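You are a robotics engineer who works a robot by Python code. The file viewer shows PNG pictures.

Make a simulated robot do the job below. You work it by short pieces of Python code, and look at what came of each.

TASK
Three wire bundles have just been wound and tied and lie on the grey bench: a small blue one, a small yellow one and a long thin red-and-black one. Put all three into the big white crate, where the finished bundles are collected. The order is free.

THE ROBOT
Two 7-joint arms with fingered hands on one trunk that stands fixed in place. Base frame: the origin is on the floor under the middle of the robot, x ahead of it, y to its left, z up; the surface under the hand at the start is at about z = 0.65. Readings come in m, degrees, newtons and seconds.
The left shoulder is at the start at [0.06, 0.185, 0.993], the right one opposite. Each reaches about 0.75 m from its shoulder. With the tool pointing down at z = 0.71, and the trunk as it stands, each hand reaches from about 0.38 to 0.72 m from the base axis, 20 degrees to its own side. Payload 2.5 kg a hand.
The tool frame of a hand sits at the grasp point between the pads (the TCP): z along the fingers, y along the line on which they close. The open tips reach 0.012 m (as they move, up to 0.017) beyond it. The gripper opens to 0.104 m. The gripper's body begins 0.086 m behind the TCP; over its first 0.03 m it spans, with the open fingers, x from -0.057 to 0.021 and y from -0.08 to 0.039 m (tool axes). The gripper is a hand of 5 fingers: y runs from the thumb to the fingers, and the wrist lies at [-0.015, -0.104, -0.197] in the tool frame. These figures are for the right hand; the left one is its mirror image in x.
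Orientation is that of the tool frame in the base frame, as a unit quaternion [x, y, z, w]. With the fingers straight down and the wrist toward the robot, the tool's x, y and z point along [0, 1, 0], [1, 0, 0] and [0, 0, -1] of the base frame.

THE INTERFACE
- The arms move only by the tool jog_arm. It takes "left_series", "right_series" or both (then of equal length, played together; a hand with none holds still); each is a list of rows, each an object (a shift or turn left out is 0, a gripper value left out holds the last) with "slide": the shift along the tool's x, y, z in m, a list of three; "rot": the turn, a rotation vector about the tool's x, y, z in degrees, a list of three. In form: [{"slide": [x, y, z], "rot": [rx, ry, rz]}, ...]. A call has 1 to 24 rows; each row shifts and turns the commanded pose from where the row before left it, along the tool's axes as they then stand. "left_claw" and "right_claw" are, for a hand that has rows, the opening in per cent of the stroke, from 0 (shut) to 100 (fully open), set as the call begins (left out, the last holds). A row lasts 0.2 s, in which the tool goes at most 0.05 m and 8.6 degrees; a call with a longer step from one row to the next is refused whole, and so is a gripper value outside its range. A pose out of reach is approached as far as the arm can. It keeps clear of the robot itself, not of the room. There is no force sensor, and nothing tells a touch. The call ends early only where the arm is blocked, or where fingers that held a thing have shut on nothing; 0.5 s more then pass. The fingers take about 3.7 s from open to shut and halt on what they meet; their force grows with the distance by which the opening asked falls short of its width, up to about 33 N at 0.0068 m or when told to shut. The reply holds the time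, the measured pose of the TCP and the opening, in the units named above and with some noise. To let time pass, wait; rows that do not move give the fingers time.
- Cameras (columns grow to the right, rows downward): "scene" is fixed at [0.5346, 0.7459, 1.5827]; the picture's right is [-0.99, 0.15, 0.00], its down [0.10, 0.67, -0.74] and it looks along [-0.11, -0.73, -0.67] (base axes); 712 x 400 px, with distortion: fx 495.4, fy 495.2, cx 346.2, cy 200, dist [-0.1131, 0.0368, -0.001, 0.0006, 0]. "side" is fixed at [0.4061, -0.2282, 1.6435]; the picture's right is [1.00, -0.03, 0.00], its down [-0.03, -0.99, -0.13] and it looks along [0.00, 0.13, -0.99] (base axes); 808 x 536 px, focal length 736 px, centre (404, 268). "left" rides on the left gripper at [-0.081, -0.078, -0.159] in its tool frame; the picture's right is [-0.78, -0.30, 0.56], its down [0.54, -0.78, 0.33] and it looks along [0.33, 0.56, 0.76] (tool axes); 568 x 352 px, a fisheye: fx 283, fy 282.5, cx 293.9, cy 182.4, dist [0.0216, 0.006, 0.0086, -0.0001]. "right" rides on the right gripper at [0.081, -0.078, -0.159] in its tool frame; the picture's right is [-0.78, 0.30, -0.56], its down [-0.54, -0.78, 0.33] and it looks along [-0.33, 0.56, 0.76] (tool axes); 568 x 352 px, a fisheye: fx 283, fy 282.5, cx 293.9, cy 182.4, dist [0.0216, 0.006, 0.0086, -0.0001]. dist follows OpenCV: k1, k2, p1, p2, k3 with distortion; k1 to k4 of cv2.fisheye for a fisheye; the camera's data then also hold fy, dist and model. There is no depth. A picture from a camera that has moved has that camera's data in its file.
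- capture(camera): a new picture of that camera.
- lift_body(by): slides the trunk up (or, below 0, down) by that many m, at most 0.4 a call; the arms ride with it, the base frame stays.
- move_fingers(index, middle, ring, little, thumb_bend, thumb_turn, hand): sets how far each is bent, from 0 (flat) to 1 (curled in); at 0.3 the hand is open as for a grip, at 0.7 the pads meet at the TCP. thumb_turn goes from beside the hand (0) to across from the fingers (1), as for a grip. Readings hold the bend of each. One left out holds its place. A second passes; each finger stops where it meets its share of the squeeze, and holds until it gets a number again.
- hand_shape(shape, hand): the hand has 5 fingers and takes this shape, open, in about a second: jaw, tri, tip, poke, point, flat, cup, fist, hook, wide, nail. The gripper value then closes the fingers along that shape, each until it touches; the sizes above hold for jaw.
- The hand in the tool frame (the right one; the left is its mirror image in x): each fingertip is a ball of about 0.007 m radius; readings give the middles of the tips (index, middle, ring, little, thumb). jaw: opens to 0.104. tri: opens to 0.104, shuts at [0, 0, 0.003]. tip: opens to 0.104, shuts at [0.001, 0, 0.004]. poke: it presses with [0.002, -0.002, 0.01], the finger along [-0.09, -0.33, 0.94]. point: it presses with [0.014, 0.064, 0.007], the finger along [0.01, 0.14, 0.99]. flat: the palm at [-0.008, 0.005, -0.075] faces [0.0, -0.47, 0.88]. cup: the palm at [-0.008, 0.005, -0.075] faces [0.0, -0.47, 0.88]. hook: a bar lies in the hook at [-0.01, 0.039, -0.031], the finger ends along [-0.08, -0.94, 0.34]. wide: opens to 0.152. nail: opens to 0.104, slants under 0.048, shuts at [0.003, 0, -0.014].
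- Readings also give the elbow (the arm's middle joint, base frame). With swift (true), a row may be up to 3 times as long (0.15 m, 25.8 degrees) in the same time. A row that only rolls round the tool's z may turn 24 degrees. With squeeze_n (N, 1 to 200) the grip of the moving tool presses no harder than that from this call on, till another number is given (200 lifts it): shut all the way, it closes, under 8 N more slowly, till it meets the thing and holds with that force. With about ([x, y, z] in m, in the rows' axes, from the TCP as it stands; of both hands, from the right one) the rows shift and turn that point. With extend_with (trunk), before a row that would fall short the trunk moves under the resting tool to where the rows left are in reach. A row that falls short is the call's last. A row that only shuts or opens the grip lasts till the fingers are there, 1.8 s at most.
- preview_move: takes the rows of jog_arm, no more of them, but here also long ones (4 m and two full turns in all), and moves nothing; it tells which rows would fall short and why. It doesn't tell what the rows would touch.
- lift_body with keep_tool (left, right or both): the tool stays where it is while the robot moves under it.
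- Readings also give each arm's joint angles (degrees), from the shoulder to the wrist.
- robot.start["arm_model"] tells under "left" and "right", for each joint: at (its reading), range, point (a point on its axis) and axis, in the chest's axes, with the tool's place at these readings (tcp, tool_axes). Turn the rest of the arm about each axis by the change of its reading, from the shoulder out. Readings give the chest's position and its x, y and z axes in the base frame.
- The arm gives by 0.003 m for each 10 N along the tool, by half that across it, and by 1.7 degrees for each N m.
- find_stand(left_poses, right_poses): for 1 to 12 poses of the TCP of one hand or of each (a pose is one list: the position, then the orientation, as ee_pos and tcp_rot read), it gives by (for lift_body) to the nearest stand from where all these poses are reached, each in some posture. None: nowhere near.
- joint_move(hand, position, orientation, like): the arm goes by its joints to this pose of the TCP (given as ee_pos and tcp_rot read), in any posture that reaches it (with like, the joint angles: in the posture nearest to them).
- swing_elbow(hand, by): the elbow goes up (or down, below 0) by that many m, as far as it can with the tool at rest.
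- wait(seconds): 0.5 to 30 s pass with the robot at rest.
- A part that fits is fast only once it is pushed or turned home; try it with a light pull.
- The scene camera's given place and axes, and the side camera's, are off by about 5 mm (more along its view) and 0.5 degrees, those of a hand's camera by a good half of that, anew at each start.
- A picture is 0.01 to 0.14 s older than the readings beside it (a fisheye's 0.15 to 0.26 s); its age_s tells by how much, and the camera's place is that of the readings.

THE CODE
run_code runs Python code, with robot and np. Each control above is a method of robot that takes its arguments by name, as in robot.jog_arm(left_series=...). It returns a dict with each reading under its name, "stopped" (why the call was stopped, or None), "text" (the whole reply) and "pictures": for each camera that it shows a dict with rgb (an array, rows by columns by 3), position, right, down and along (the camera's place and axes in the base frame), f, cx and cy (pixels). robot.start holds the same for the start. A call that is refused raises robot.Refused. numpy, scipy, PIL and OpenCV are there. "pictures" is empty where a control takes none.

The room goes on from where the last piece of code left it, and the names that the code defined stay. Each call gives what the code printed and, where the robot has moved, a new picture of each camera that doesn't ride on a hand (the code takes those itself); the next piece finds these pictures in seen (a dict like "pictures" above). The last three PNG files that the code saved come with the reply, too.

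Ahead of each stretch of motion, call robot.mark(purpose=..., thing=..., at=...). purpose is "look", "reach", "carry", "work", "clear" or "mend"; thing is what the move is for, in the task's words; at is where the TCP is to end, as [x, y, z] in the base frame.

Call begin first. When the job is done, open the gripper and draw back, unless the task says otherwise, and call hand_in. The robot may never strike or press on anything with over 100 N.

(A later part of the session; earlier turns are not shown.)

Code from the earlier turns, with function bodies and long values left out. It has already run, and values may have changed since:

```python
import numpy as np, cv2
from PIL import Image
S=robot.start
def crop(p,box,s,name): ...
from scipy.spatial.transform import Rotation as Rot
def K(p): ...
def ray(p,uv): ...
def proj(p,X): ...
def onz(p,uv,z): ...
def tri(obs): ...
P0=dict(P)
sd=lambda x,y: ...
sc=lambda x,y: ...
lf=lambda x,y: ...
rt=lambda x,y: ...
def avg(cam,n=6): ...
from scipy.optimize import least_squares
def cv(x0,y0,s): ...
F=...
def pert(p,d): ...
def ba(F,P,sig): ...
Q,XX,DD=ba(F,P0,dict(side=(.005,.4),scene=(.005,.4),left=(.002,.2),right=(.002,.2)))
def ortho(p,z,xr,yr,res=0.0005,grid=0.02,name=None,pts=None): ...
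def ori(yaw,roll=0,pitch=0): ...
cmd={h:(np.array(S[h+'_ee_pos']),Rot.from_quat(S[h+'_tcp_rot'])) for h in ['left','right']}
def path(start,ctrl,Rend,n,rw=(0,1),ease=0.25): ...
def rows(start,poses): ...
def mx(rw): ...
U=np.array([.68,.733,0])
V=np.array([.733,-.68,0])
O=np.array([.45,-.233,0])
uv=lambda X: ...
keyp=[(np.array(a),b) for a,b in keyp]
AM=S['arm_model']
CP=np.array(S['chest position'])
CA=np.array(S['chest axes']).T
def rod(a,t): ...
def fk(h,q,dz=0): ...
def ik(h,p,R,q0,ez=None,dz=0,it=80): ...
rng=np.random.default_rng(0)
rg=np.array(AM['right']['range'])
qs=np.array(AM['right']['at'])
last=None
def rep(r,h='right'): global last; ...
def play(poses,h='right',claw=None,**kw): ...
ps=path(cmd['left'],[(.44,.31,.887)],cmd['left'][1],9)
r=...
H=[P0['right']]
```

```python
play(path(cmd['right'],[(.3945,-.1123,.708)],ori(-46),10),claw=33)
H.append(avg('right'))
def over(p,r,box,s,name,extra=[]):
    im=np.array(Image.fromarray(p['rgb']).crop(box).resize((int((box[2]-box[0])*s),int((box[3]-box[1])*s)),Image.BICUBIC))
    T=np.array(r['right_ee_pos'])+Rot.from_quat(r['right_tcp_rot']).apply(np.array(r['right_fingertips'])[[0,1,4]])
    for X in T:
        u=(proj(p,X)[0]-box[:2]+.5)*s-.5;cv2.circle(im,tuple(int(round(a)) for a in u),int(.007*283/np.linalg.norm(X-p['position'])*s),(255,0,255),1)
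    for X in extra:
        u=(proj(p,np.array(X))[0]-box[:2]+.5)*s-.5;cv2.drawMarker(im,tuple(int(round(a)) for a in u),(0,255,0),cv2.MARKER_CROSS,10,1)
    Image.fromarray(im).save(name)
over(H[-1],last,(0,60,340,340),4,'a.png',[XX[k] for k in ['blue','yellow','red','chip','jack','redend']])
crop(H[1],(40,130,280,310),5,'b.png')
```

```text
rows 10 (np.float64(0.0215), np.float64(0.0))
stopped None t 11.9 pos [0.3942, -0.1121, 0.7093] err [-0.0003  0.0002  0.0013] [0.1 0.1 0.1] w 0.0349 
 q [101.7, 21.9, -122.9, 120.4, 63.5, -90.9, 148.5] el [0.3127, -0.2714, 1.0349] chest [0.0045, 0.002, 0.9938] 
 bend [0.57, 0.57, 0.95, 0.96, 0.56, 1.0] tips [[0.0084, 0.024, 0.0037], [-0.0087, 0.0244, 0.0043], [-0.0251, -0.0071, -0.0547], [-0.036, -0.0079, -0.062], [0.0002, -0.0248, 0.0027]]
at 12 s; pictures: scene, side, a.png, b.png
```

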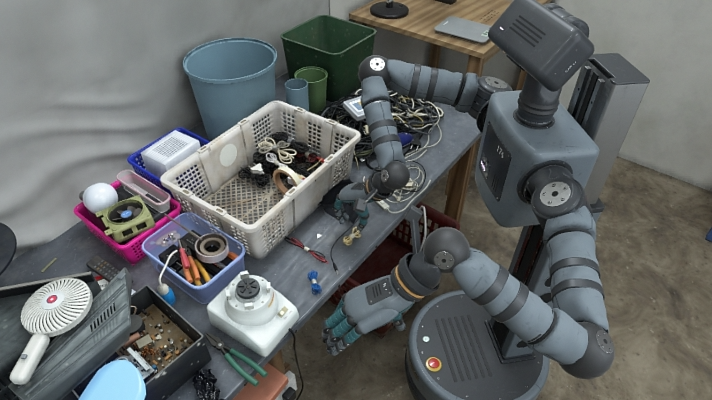

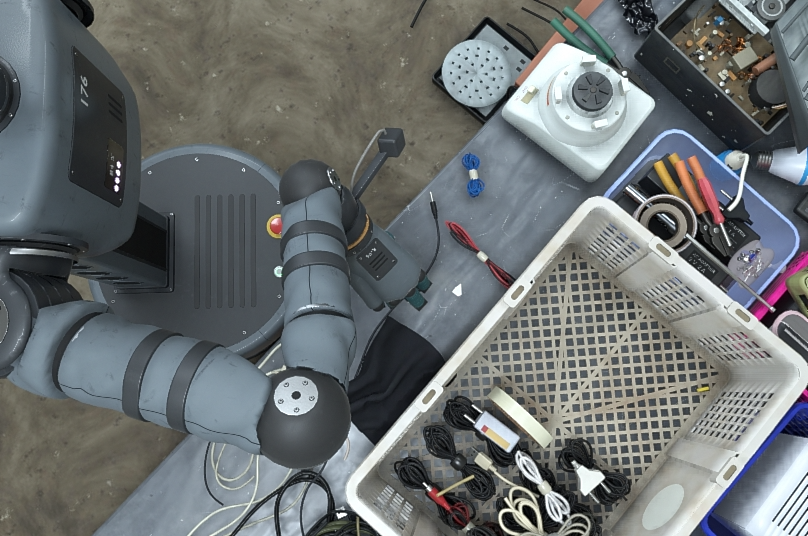

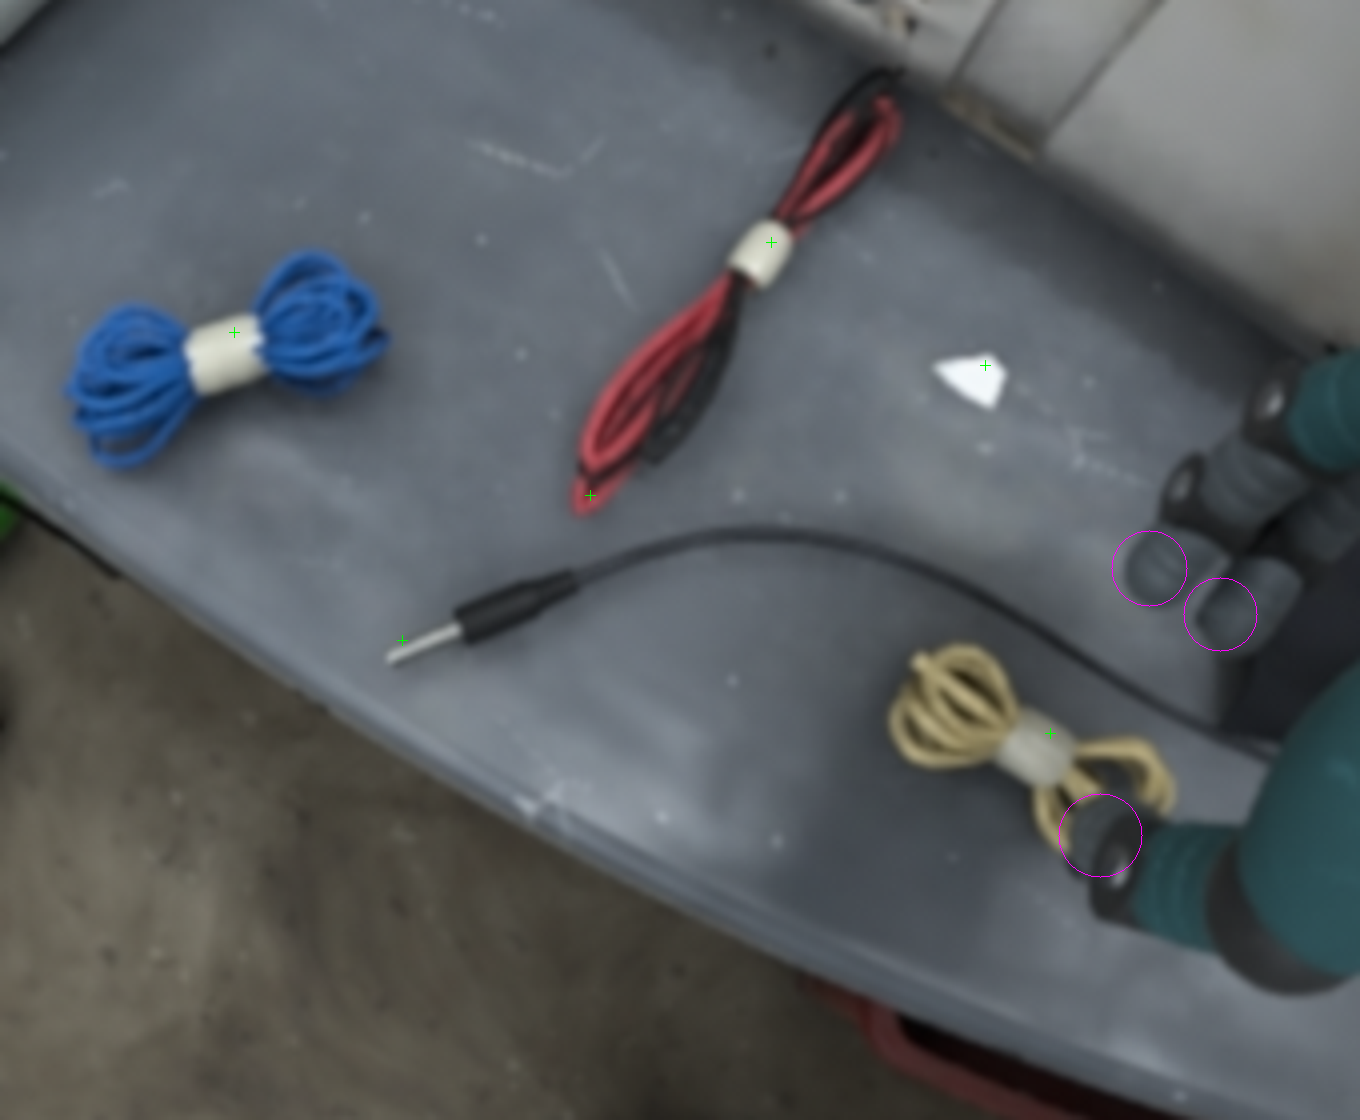

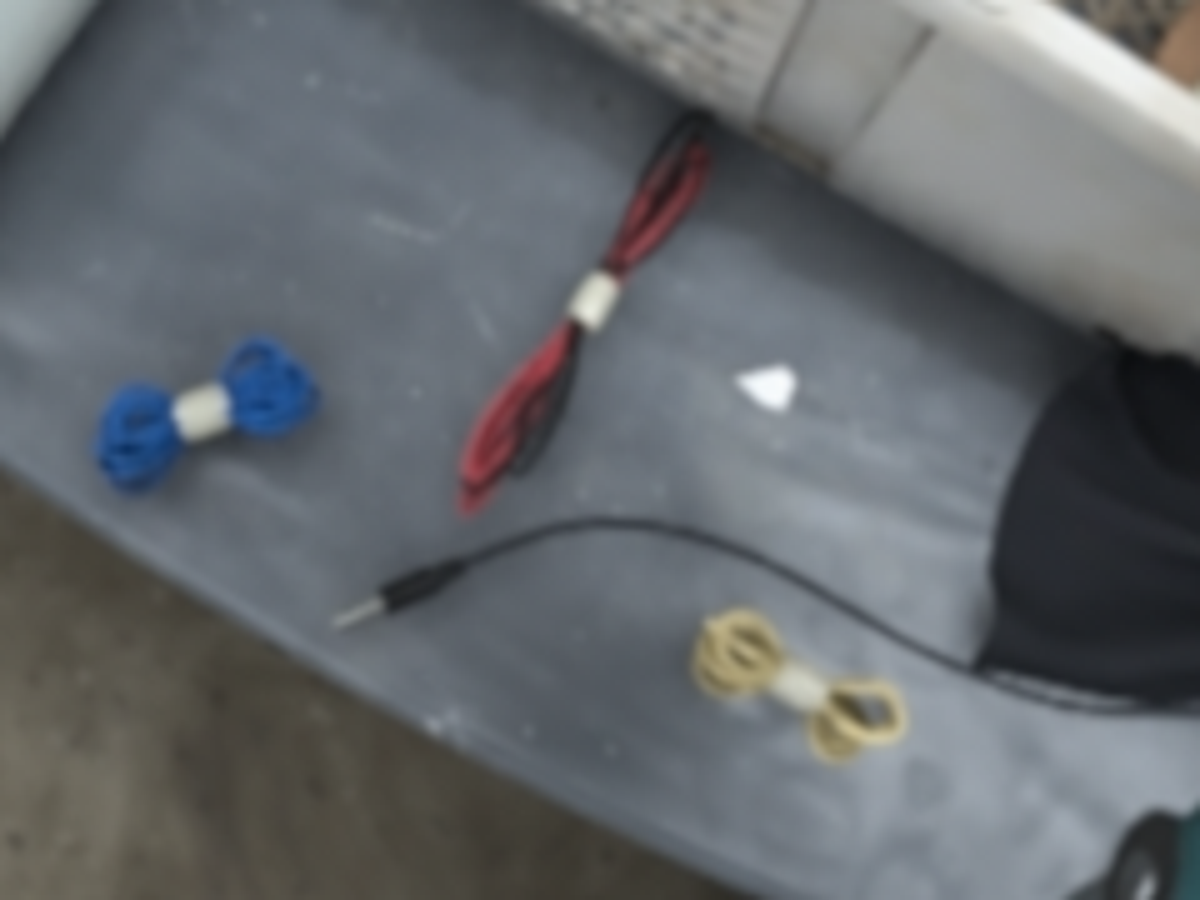

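```python
h1=cv(40,130,5);h2=cv(0,60,4);lf3=cv(380,130,6)
add={'blue':((203,412),(226,354)),'yellow':((800,686),(1036,748)),'red':((596,299),(763,254)),'chip':((771,386),(976,378)),'jack':((334,625),(388,660)),'redend':((465,515),(579,515)),
'sp1':((415,392),(521,353)),'sp2':((528,731),(662,817)),'sp3':((611,749),(777,841))}
F['sp1']=dict(side=sd(526,393),left=lf3(485,623));F['sp2']=dict(side=sd(250,410),left=lf3(704,993));F['sp3']=dict(side=sd(218,468),left=lf3(808,990))
for k,(a,b) in add.items():F[k]['right1']=h1(*a);F[k]['right2']=h2(*b)
hh=cv(0,0,2.5)
F['slotA']['right1']=hh(575,297);F['slotB']['right1']=hh(416,28);F['ybit']['right1']=hh(556,105)
PP=dict(P0,right1=H[1],right2=H[2])
def pertc(p,d):
    B=np.array([p['right'],p['down'],p['along']]).T
    return pert(p,np.r_[B@d[:3],B@d[3:]])
def ba2(F,P):
    sig=dict(side=(.005,.4),scene=(.005,.4),left=(.002,.25),right=(.002,.25));cams=list(sig);names=list(F)
    views=[v for v in P if v[:4] in('left','righ')];nv=len(views)
    X0=np.array([tri([(P[c],u) for c,u in F[n].items()])[0] for n in names])
    def un(x):
        D=x[:24].reshape(4,6);E=x[24:24+6*nv].reshape(-1,6);X=x[24+6*nv:].reshape(-1,3)
        return D,E,X,{c:pertc(P[c],D[cams.index(c.rstrip('0123456789'))]+(E[views.index(c)] if c in views else 0)) for c in P}
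    def res(x):
        D,E,X,Q=un(x);r=[]
        for i,c in enumerate(cams): r+=list(D[i,:3]/sig[c][0])+list(D[i,3:]/np.radians(sig[c][1]))
        r+=list((E/np.r_[[.0003]*3,[.001]*3]).ravel())
        for j,n in enumerate(names):
            for c,u in F[n].items(): r+=list((proj(Q[c],X[j])[0]-u)/0.5)
        return np.array(r)
    s=least_squares(res,np.r_[np.zeros(24+6*nv),X0.ravel()],loss='soft_l1');D,E,X,Q=un(s.x)
    sdv=np.sqrt(np.diag(np.linalg.inv(s.jac.T@s.jac)))[24+6*nv:].reshape(-1,3);print('rms',np.sqrt(np.mean(s.fun**2)))
    for i,c in enumerate(cams): print(c,D[i,:3].round(4),np.degrees(D[i,3:]).round(2))
    for j,n in enumerate(names): print(n,X[j].round(4),sdv[j].round(4))
    return Q,dict(zip(names,X)),dict(zip(cams,D))
Q,XX,DD=ba2(F,PP)
```

```text
rms 0.48357583658316083
side [-0.0007 -0.0015 -0.0016] [ 0.01 -0.21 -0.04]
scene [ 0.0013 -0.0002 -0.0056] [-0.09 -0.32 -0.32]
left [-0.0013  0.0022  0.0006] [-0.02 -0.08  0.14]
right [-0.0009 -0.0016  0.0004] [-0.18 -0.03 -0.13]
blue [0.5036 0.0229 0.6659] [0.0011 0.0011 0.0025]
yellow [ 0.3941 -0.1104  0.6655] [0.0012 0.0011 0.0024]
red [ 0.5119 -0.0889  0.6595] [0.001  0.001  0.0024]
chip [ 0.4772 -0.1333  0.655 ] [0.0011 0.0011 0.0024]
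jack [0.4448 0.0029 0.657 ] [0.0011 0.0011 0.0028]
redend [ 0.4639 -0.0384  0.6549] [0.0011 0.001  0.0026]
slotA [ 0.535  -0.1517  0.8002] [0.001  0.001  0.0022]
slotB [ 0.7054 -0.1074  0.8005] [0.0013 0.001  0.0022]
slotC [ 0.7908 -0.1859  0.7996] [0.0018 0.0013 0.0027]
slotD [ 0.7619 -0.3601  0.7993] [0.0019 0.0016 0.0029]
ybit [ 0.795  -0.2748  0.6591] [0.0019 0.0015 0.0031]
mixtop [0.6451 0.0986 0.7697] [0.0013 0.0015 0.0026]
mixsw [0.5827 0.1265 0.7035] [0.0013 0.0014 0.0025]
scrtip [ 0.8152 -0.094   0.729 ] [0.002  0.0013 0.003 ]
plug [ 0.6275 -0.3788  0.7002] [0.0017 0.0017 0.0033]
wtie [ 0.5704 -0.386   0.7083] [0.0017 0.0017 0.004 ]
sp1 [ 0.4995 -0.0344  0.6532] [0.0012 0.001  0.0027]
sp2 [ 0.4051 -0.0376  0.6537] [0.0012 0.0011 0.0034]
sp3 [ 0.3941 -0.0572  0.6529] [0.0012 0.0012 0.0031]
at 12 s; pictures: none, as the robot has not moved
```

```python
play(path(cmd['right'],[(.3938,-.1105,.69),(.3938,-.1105,.668)],ori(-46),4,ease=.4),claw=29)
Z=dict(slide=[0,0,0],rot=[0,0,0])
r=robot.jog_arm(right_series=[Z],right_claw=0,squeeze_n=10);rep(r)
H.append(avg('right'));over(pertc(H[-1],DD['right']),last,(170,110,390,290),5,'a.png',[XX['yellow']])
```

```text
rows 4 (np.float64(0.0136), np.float64(0.0))
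stopped None t 13.1 pos [0.3936, -0.1111, 0.6685] err [-0.0002 -0.0006  0.0005] [0.  0.  0.1] w 0.0284 
 q [93.8, 20.8, -124.0, 116.7, 56.7, -90.8, 150.0] el [0.3182, -0.2671, 1.0007] chest [0.0044, 0.0021, 0.9941] 
 bend [0.58, 0.59, 0.95, 0.96, 0.6, 1.0] tips [[0.0098, 0.0223, 0.0042], [-0.0088, 0.0213, 0.0036], [-0.0251, -0.0071, -0.0547], [-0.0371, -0.0078, -0.0618], [0.0, -0.023, 0.0036]]
stopped None t 14.6 pos [0.3937, -0.1113, 0.6686] err [-0.0001 -0.0008  0.0006] [0.1 0.1 0.1] w 0.0093 
 q [93.8, 20.9, -124.0, 116.7, 56.7, -90.8, 150.0] el [0.318, -0.2667, 0.9987] chest [0.0045, 0.002, 0.994] 
 bend [0.67, 0.65, 0.98, 0.99, 0.66, 1.0] tips [[0.0099, 0.0111, 0.0036], [-0.008, 0.0129, 0.0038], [-0.0248, -0.0073, -0.0599], [-0.0359, -0.0076, -0.0665], [-0.0006, -0.0124, 0.0034]]
at 15 s; pictures: scene, side, a.png
```

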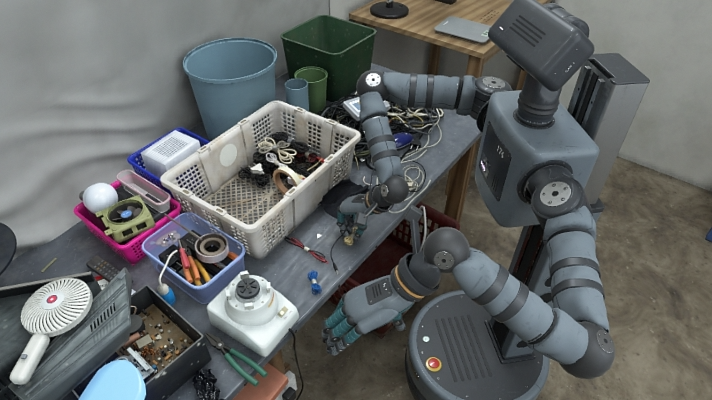

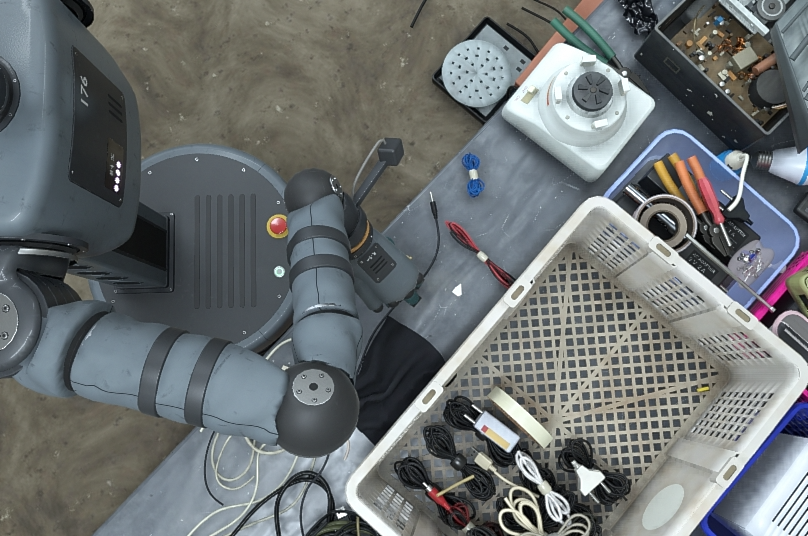

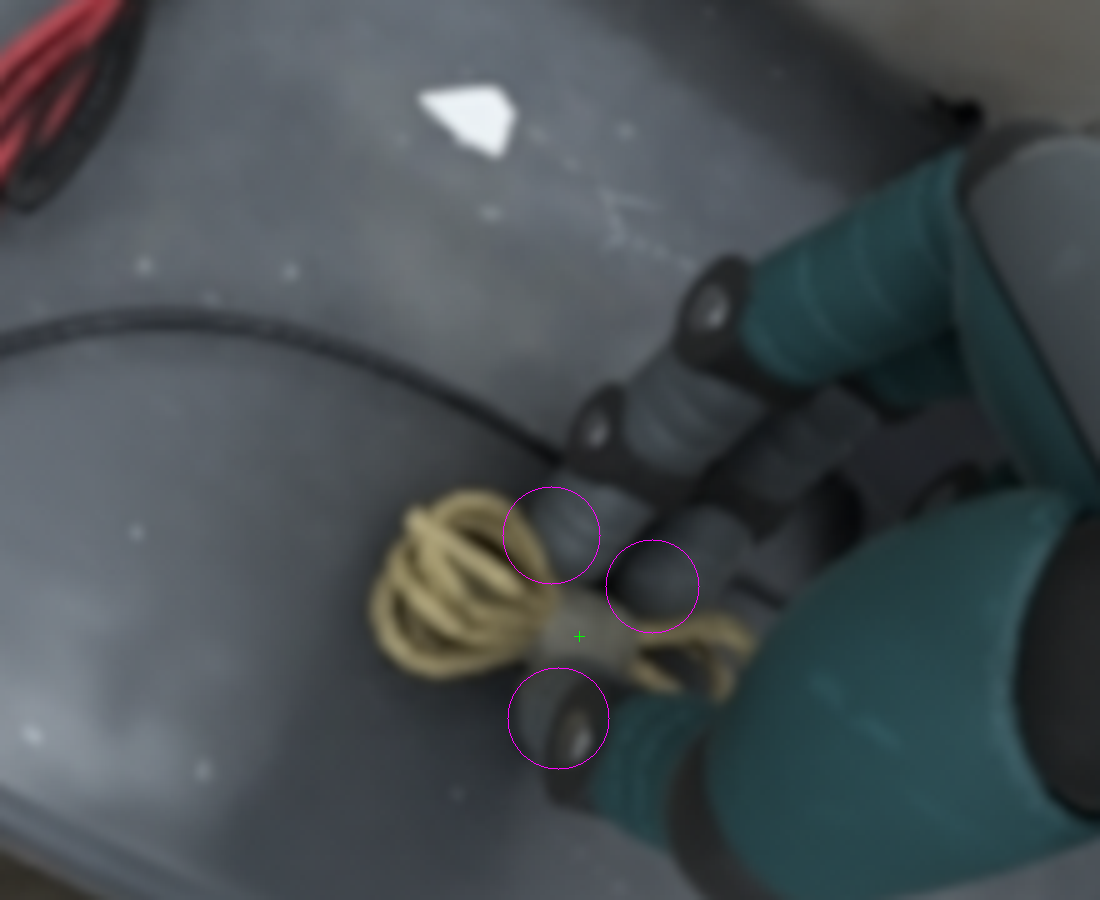

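```python
HS=np.array([(0,0,.004,.016),(0,.025,-.02,.02),(0,.04,-.05,.022),(-.01,.02,-.085,.03),(-.035,.02,-.06,.025),(-.017,-.01,-.1,.041),(-.017,-.045,-.125,.041),(-.015,-.07,-.15,.04),(-.015,-.106,-.1965,.038),(0,-.03,-.015,.012),(.005,-.04,-.06,.02),(.005,-.045,-.09,.025),(.085,-.085,-.169,.025)])
W=lambda u,v,z:O+u*U+v*V+[0,0,z]
ob=[]
for z in np.arange(.66,.8051,.005):
    a=(z-.66)/.145
    for u in np.arange(-.2,.27,.005): ob+=[W(u,.032-.01*a,z),W(u,.02-.01*a if z<.785 else 0,z),W(u,.29+.015*a,z)]
    for v in np.arange(0,.32,.005): ob+=[W(.235+.02*a,v,z),W(.245+.03*a,v,z)]
tape=[W(u,.117+.047*np.cos(t),.705+.047*np.sin(t)) for t in np.linspace(0,6.28,60) for u in (0,.02,.04)]
from scipy.spatial import cKDTree
T1,T2=cKDTree(ob),cKDTree(tape)
def clear(poses,extra=[],start=None):
    sp=np.vstack([HS]+[np.array(e)[None] for e in extra]);o=[];ps=[start or cmd['right']]+poses;al=[]
    for a,b in zip(ps[:-1],ps[1:]): al+=[((a[0]+b[0])/2,b[1]),b]
    for T in (T1,T2):
        d=np.array([T.query(p+R.apply(sp[:,:3]))[0]-sp[:,3] for p,R in al]);i=np.unravel_index(d.argmin(),d.shape);o.append((round(float(d.min()),3),int(i[0])//2,int(i[1])))
    print('clearance crate/tape',o);return min(o[0][0],o[1][0])
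small=[(.02,0,.004,.014),(-.02,0,.004,.014)]
tg=(.652,-.256,.676)
ps=path(cmd['right'],[(.394,-.1105,.77),(.41,-.12,.865),(.645,-.252,.87),(.652,-.256,.78),tg],ori(-5),24,rw=(.1,.75))
if clear(ps,small)>.012:
    robot.mark(purpose='carry',thing='small yellow wire bundle',at=list(tg))
    play(ps)
    H.append(avg('right'));crop(H[-1],(0,0,568,352),2.5,'a.png')
```

```text
clearance crate/tape [(0.021, 23, 12), (0.024, 23, 6)]
rows 24 (np.float64(0.0313), np.float64(4.01))
stopped None t 20.5 pos [0.6528, -0.2567, 0.6764] err [ 0.0008 -0.0007  0.0004] [ 0.1 -0.1  0.1] w 0.0088 
 q [81.8, 28.8, -105.6, 42.5, 81.6, -37.3, 29.3] el [0.3048, -0.2999, 0.9548] chest [0.0039, 0.0003, 0.994] 
 bend [0.67, 0.66, 1.0, 1.0, 0.67, 1.0] tips [[0.0099, 0.0111, 0.0036], [-0.0089, 0.0135, 0.0046], [-0.0248, -0.0046, -0.0651], [-0.0368, -0.0054, -0.0699], [-0.0001, -0.0128, 0.0034]]
at 21 s; pictures: scene, side, a.png
```

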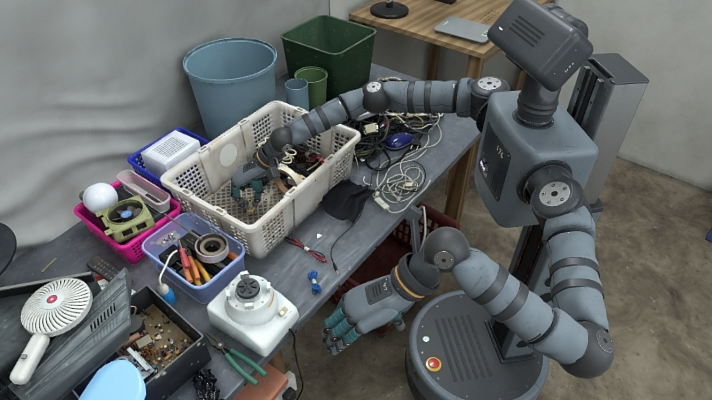

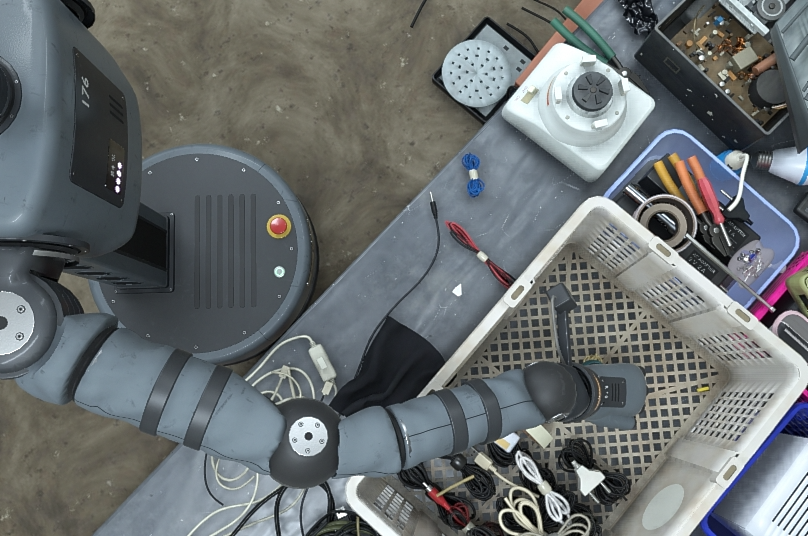

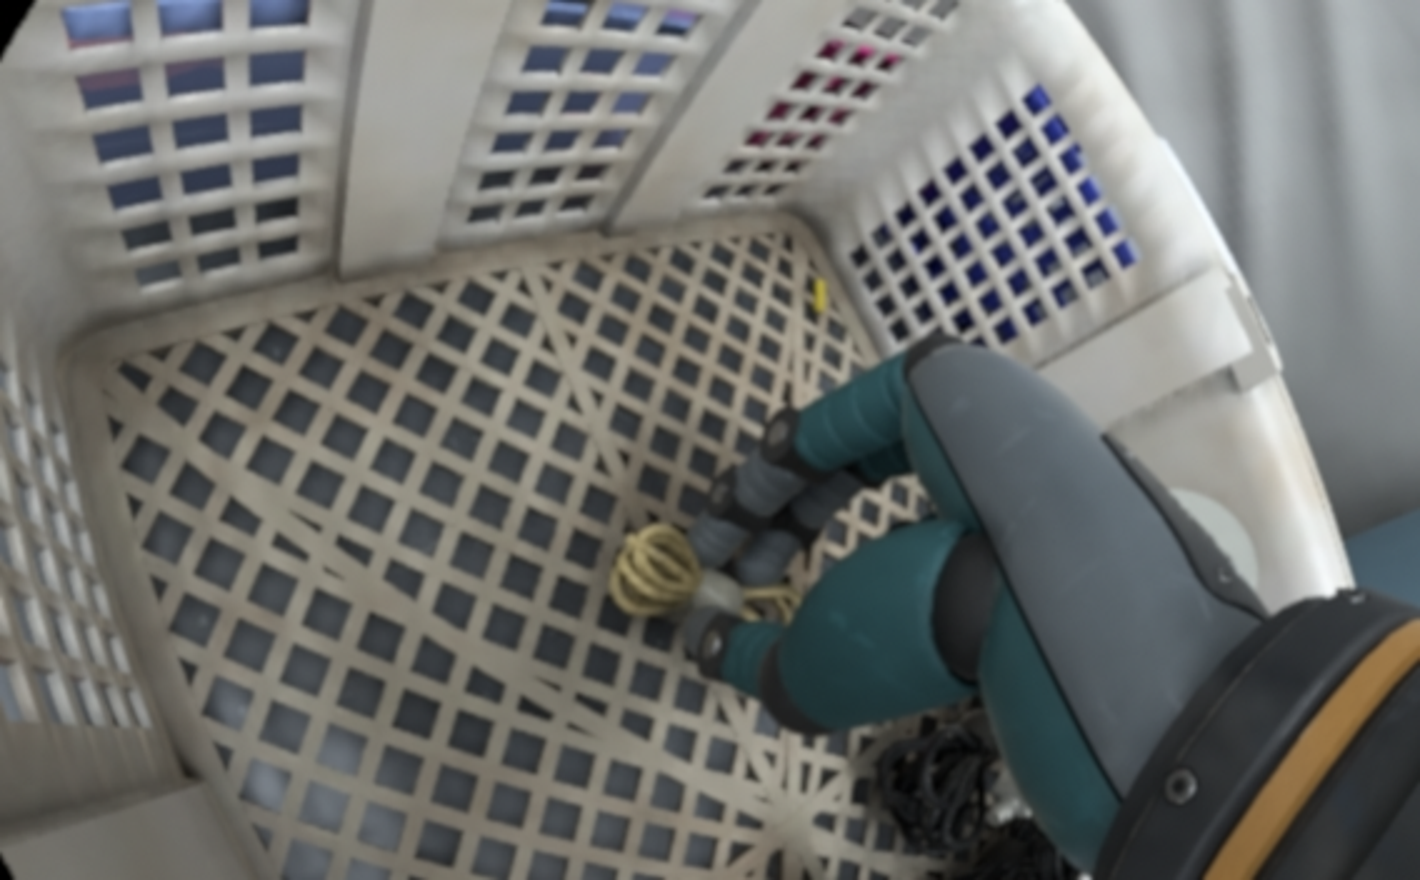

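```python
tg=(.5035,.0225,.6685)
ps=path(cmd['right'],[(.652,-.256,.78),(.64,-.24,.87),(.51,0.0,.87),(.5035,.0225,.77),tg],ori(5),24,rw=(.2,.75),ease=.3)
if clear(ps)>.012:
    robot.mark(purpose='clear',thing='small yellow wire bundle',at=[float(x) for x in cmd['right'][0]])
    r=robot.jog_arm(right_series=[Z],right_claw=33);rep(r)
    robot.mark(purpose='reach',thing='small blue wire bundle',at=list(tg))
    play(ps)
    H.append(avg('right'));over(pertc(H[-1],DD['right']),last,(120,90,420,352),4,'a.png',[XX[k] for k in ['blue','red','jack','redend','sp1']])
```

```text
clearance crate/tape [(0.022, 0, 12), (0.025, 0, 6)]
stopped None t 22.2 pos [0.6529, -0.2569, 0.6766] err [ 0.0009 -0.0009  0.0006] [ 0.1 -0.1  0.1] w 0.0327 
 q [81.9, 28.8, -105.6, 42.4, 81.6, -37.3, 29.2] el [0.3048, -0.2999, 0.9548] chest [0.0039, 0.0003, 0.994] 
 bend [0.56, 0.57, 0.95, 0.97, 0.58, 1.0] tips [[0.0086, 0.0245, 0.0046], [-0.0091, 0.024, 0.0045], [-0.0247, -0.0069, -0.0554], [-0.0369, -0.0081, -0.0624], [-0.0005, -0.0252, 0.0026]]
rows 24 (np.float64(0.0335), np.float64(1.21))
stopped None t 28.2 pos [0.5033, 0.0229, 0.6684] err [-0.0002  0.0004 -0.0001] [0.2 0.  0.1] w 0.0327 
 q [90.3, 11.1, -117.4, 88.7, 48.3, -58.0, 94.3] el [0.3274, -0.2171, 0.9835] chest [0.004, 0.0006, 0.9913] 
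 bend [0.56, 0.57, 0.95, 0.96, 0.58, 1.0] tips [[0.0086, 0.0245, 0.0046], [-0.0091, 0.024, 0.0045], [-0.0247, -0.0069, -0.0554], [-0.0366, -0.0083, -0.0622], [-0.0005, -0.0252, 0.0026]]
at 28 s; pictures: scene, side, a.png
```

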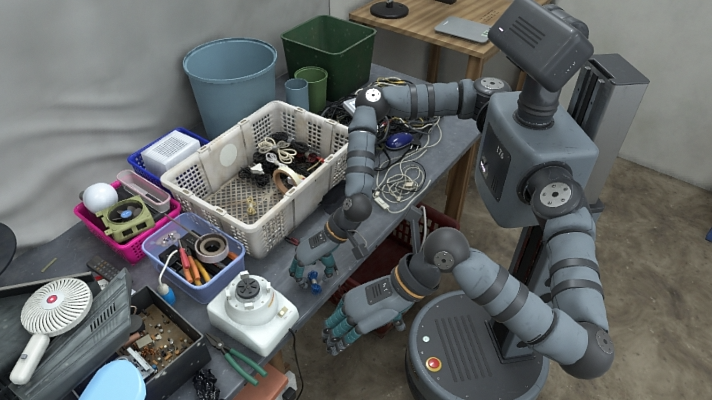

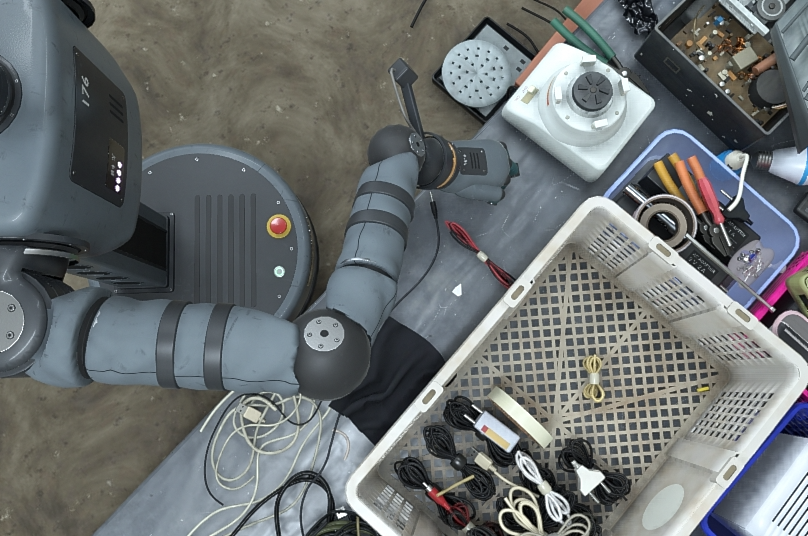

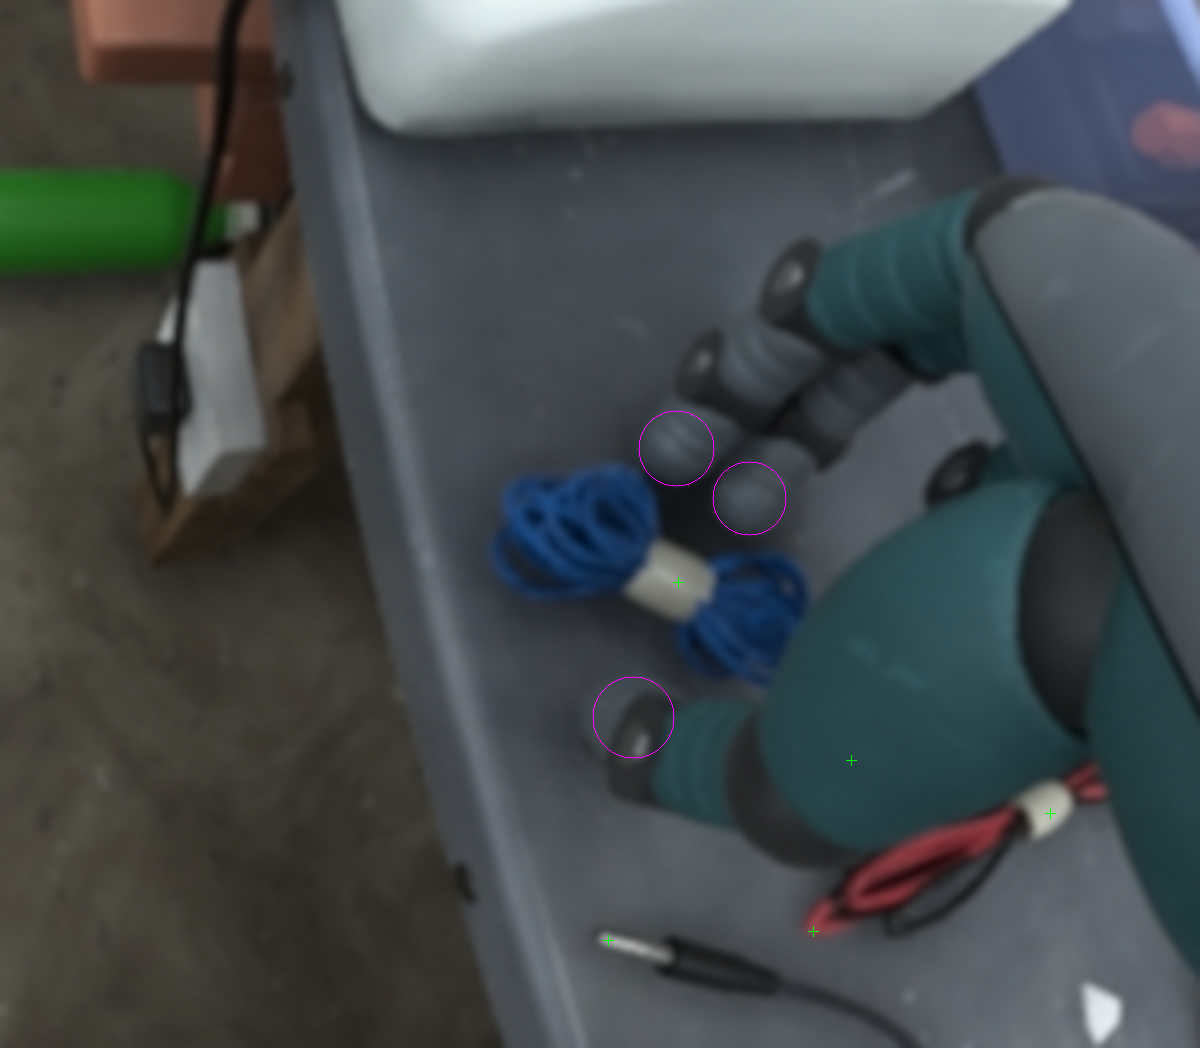

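```python
h5=cv(120,90,4);PP['right5']=H[-1]
for k,u in dict(blue=(671,581),jack=(600,938),red=(1045,808),chip=(1101,1010)).items():F[k]['right5']=h5(*u)
tg=(.657,-.184,.676)
ps=path(cmd['right'],[(.5035,.0225,.77),(.51,.012,.87),(.652,-.178,.87),(.657,-.184,.78),tg],ori(10),23,rw=(.2,.75))
if clear(ps,small)>.012:
    r=robot.jog_arm(right_series=[Z],right_claw=0,squeeze_n=10);rep(r)
    if .006<r['right_gripper_width']<.022:
        robot.mark(purpose='carry',thing='small blue wire bundle',at=list(tg))
        play(ps)
    H.append(avg('right'));crop(H[-1],(0,0,568,352),2.5,'a.png')
Q,XX,DD=ba2(F,PP)
```

```text
clearance crate/tape [(0.013, 22, 2), (0.062, 22, 6)]
stopped None t 29.9 pos [0.5032, 0.0227, 0.668] err [-0.0003  0.0002 -0.0005] [0.2 0.  0.1] w 0.0089 
 q [90.2, 11.1, -117.4, 88.7, 48.2, -58.0, 94.3] el [0.3274, -0.2171, 0.9835] chest [0.0039, 0.0006, 0.9913] 
 bend [0.68, 0.67, 0.99, 1.0, 0.66, 1.0] tips [[0.009, 0.0105, 0.0026], [-0.0094, 0.0112, 0.004], [-0.0248, -0.007, -0.0609], [-0.0357, -0.0075, -0.0664], [-0.0003, -0.0125, 0.0028]]
rows 23 (np.float64(0.0311), np.float64(0.6))
stopped None t 35.5 pos [0.6573, -0.1852, 0.6751] err [ 0.0003 -0.0012 -0.0009] [ 0.  -0.2  0.1] w 0.0094 
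 q [79.8, 22.5, -99.8, 39.2, 87.8, -37.2, 11.0] el [0.3116, -0.2698, 0.9408] chest [0.0056, 0.001, 0.9926] 
 bend [0.68, 0.67, 1.0, 1.0, 0.65, 1.0] tips [[0.009, 0.0104, 0.004], [-0.0086, 0.01, 0.0042], [-0.025, -0.004, -0.066], [-0.037, -0.005, -0.0709], [0.0005, -0.0134, 0.0032]]
rms 0.4905976107883508
side [-0.001  -0.0011 -0.0031] [ 0.02 -0.23 -0.05]
scene [ 0.0017 -0.     -0.0079] [-0.11 -0.31 -0.35]
left [-0.0012  0.0028  0.0006] [-0.04 -0.08  0.14]
right [-0.0009 -0.0007  0.0004] [-0.18 -0.04 -0.13]
blue [0.503  0.0233 0.6646] [0.0009 0.0006 0.0019]
yellow [ 0.3933 -0.1105  0.6644] [0.0008 0.0008 0.002 ]
red [ 0.5116 -0.0889  0.6582] [0.0008 0.0008 0.0018]
chip [ 0.4768 -0.1334  0.6536] [0.0008 0.0008 0.0018]
jack [0.4441 0.0032 0.6556] [0.0007 0.0006 0.0019]
redend [ 0.4633 -0.0383  0.6535] [0.0008 0.0007 0.0021]
slotA [ 0.5347 -0.1519  0.7991] [0.0009 0.0008 0.0019]
slotB [ 0.7056 -0.1074  0.7995] [0.0013 0.001  0.0019]
slotC [ 0.7913 -0.1861  0.7984] [0.0018 0.0012 0.0024]
slotD [ 0.7623 -0.3609  0.7981] [0.0019 0.0015 0.0026]
ybit [ 0.7954 -0.2752  0.6577] [0.0019 0.0014 0.0028]
mixtop [0.645  0.0992 0.7686] [0.0013 0.0013 0.0023]
mixsw [0.5824 0.1271 0.7023] [0.0012 0.0011 0.0022]
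scrtip [ 0.8156 -0.0939  0.7278] [0.002  0.0013 0.0028]
plug [ 0.6275 -0.3796  0.6987] [0.0017 0.0015 0.003 ]
wtie [ 0.5702 -0.3869  0.7068] [0.0016 0.0016 0.0037]
sp1 [ 0.499  -0.0342  0.652 ] [0.0009 0.0007 0.0024]
sp2 [ 0.4043 -0.0374  0.6523] [0.0007 0.0007 0.003 ]
sp3 [ 0.3932 -0.0572  0.6516] [0.0007 0.0008 0.0027]
at 36 s; pictures: scene, side, a.png
```

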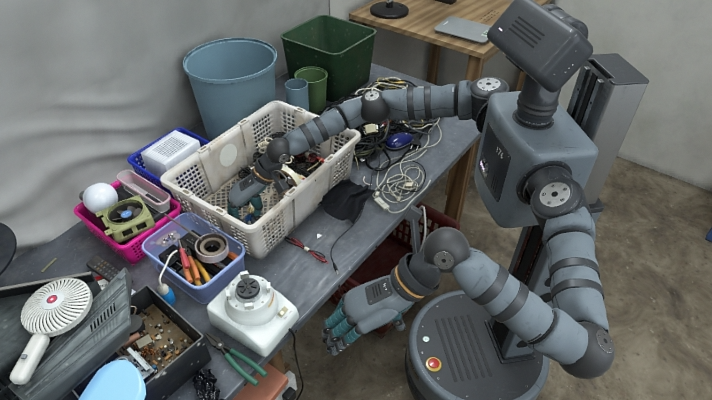

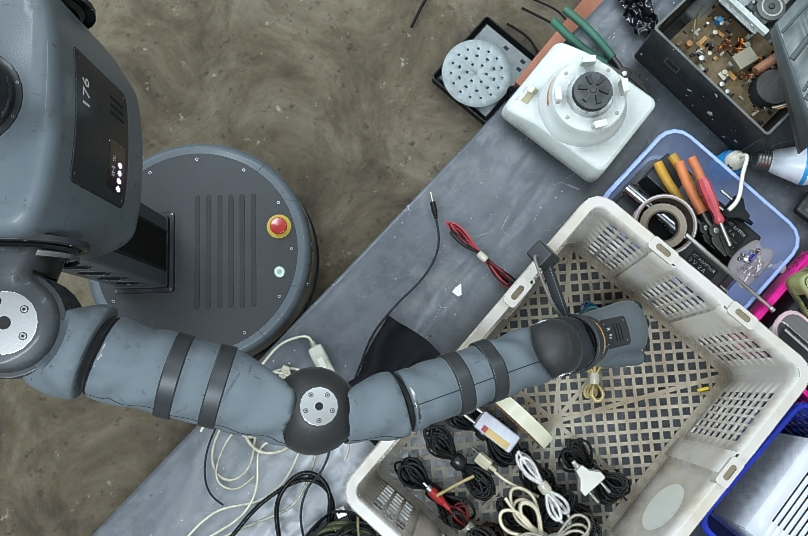

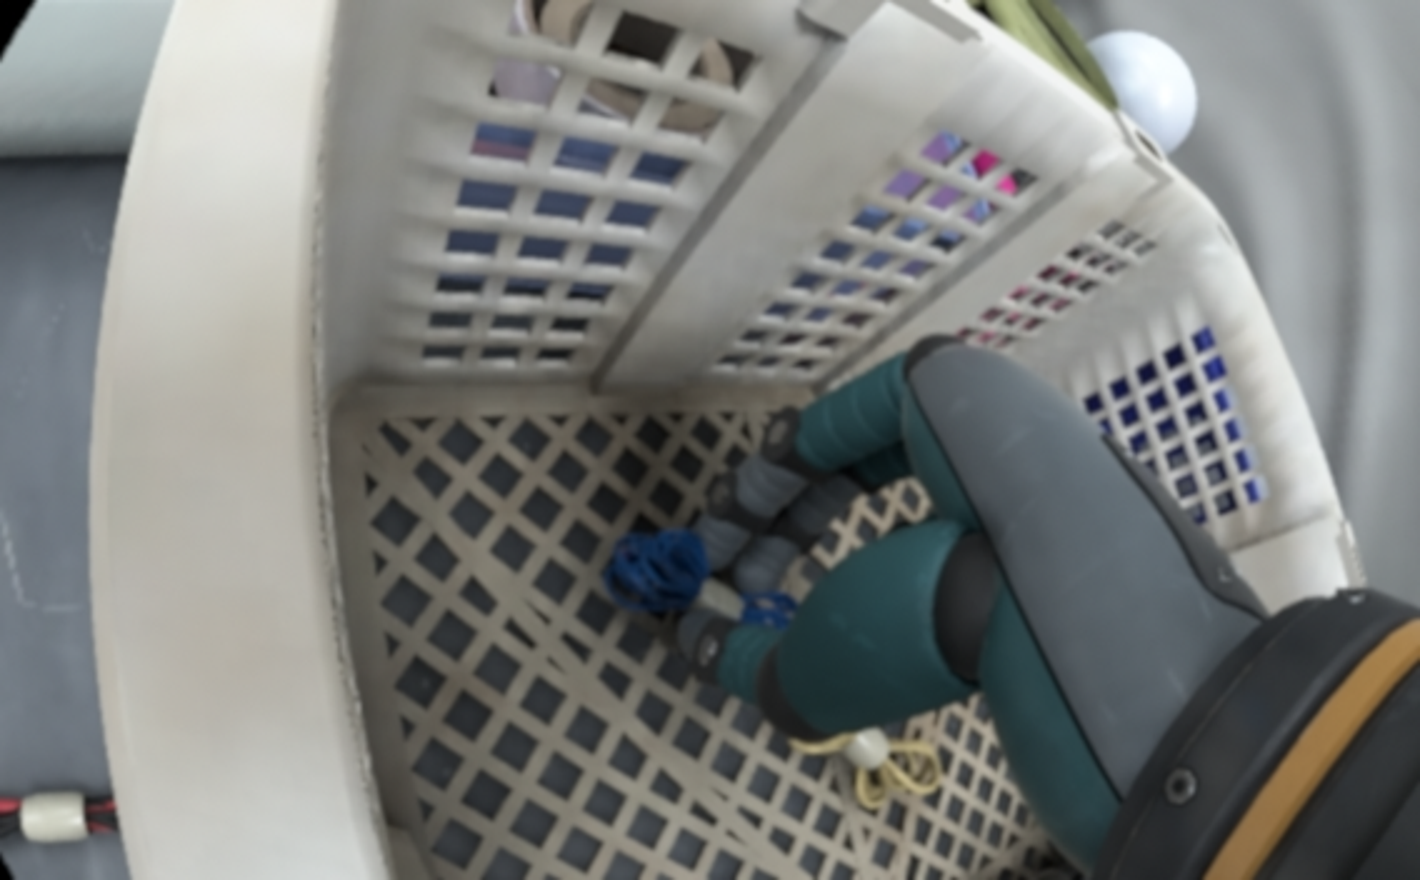

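```python
g=np.array([.5116,-.0889,0]);zz=lambda z:np.array([0,0,z])
tg=g-.0015*V+zz(.6648)
ps=path(cmd['right'],[(.657,-.184,.78),(.645,-.18,.875),g-.06*V+zz(.875),g-.035*V+zz(.75),tg],ori(41,-8),24,rw=(.2,.72),ease=.3)
clear(ps[8:],start=ps[7])
if clear(ps)>.01:
    robot.mark(purpose='clear',thing='small blue wire bundle',at=[float(x) for x in cmd['right'][0]])
    r=robot.jog_arm(right_series=[Z],right_claw=30);rep(r)
    robot.mark(purpose='reach',thing='long thin red-and-black wire bundle',at=[float(x) for x in tg])
    play(ps)
    H.append(avg('right'));over(pertc(H[-1],DD['right']),last,(120,110,400,352),4.5,'a.png',[XX[k] for k in ['red','jack','redend','sp1','chip']])
```

```text
clearance crate/tape [(0.015, 15, 5), (0.121, 15, 6)]
clearance crate/tape [(0.014, 0, 2), (0.063, 0, 6)]
stopped None t 37.2 pos [0.6574, -0.1854, 0.6754] err [ 0.0004 -0.0014 -0.0006] [ 0.  -0.2  0.1] w 0.0293 
 q [79.8, 22.5, -99.8, 39.1, 87.8, -37.2, 10.9] el [0.3116, -0.2698, 0.9408] chest [0.0056, 0.001, 0.9926] 
 bend [0.58, 0.58, 0.96, 0.97, 0.59, 1.0] tips [[0.009, 0.0217, 0.0042], [-0.0094, 0.0237, 0.0041], [-0.0254, -0.0052, -0.0562], [-0.0369, -0.0071, -0.0629], [-0.0004, -0.0229, 0.0026]]
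rows 24 (np.float64(0.0308), np.float64(4.08))
stopped None t 42.9 pos [0.5109, -0.089, 0.6641] err [ 0.0004 -0.0011 -0.0007] [ 0.2 -0.2 -0.1] w 0.0293 
 q [86.4, 37.9, -112.4, 95.0, 54.4, -35.4, 35.3] el [0.2814, -0.3342, 0.9722] chest [0.0051, 0.0011, 0.9926] 
 bend [0.58, 0.58, 0.95, 0.96, 0.59, 1.0] tips [[0.009, 0.0217, 0.0042], [-0.0094, 0.0237, 0.0041], [-0.026, -0.0068, -0.0551], [-0.0357, -0.0077, -0.062], [-0.0004, -0.0229, 0.0026]]
at 43 s; pictures: scene, side, a.png
```

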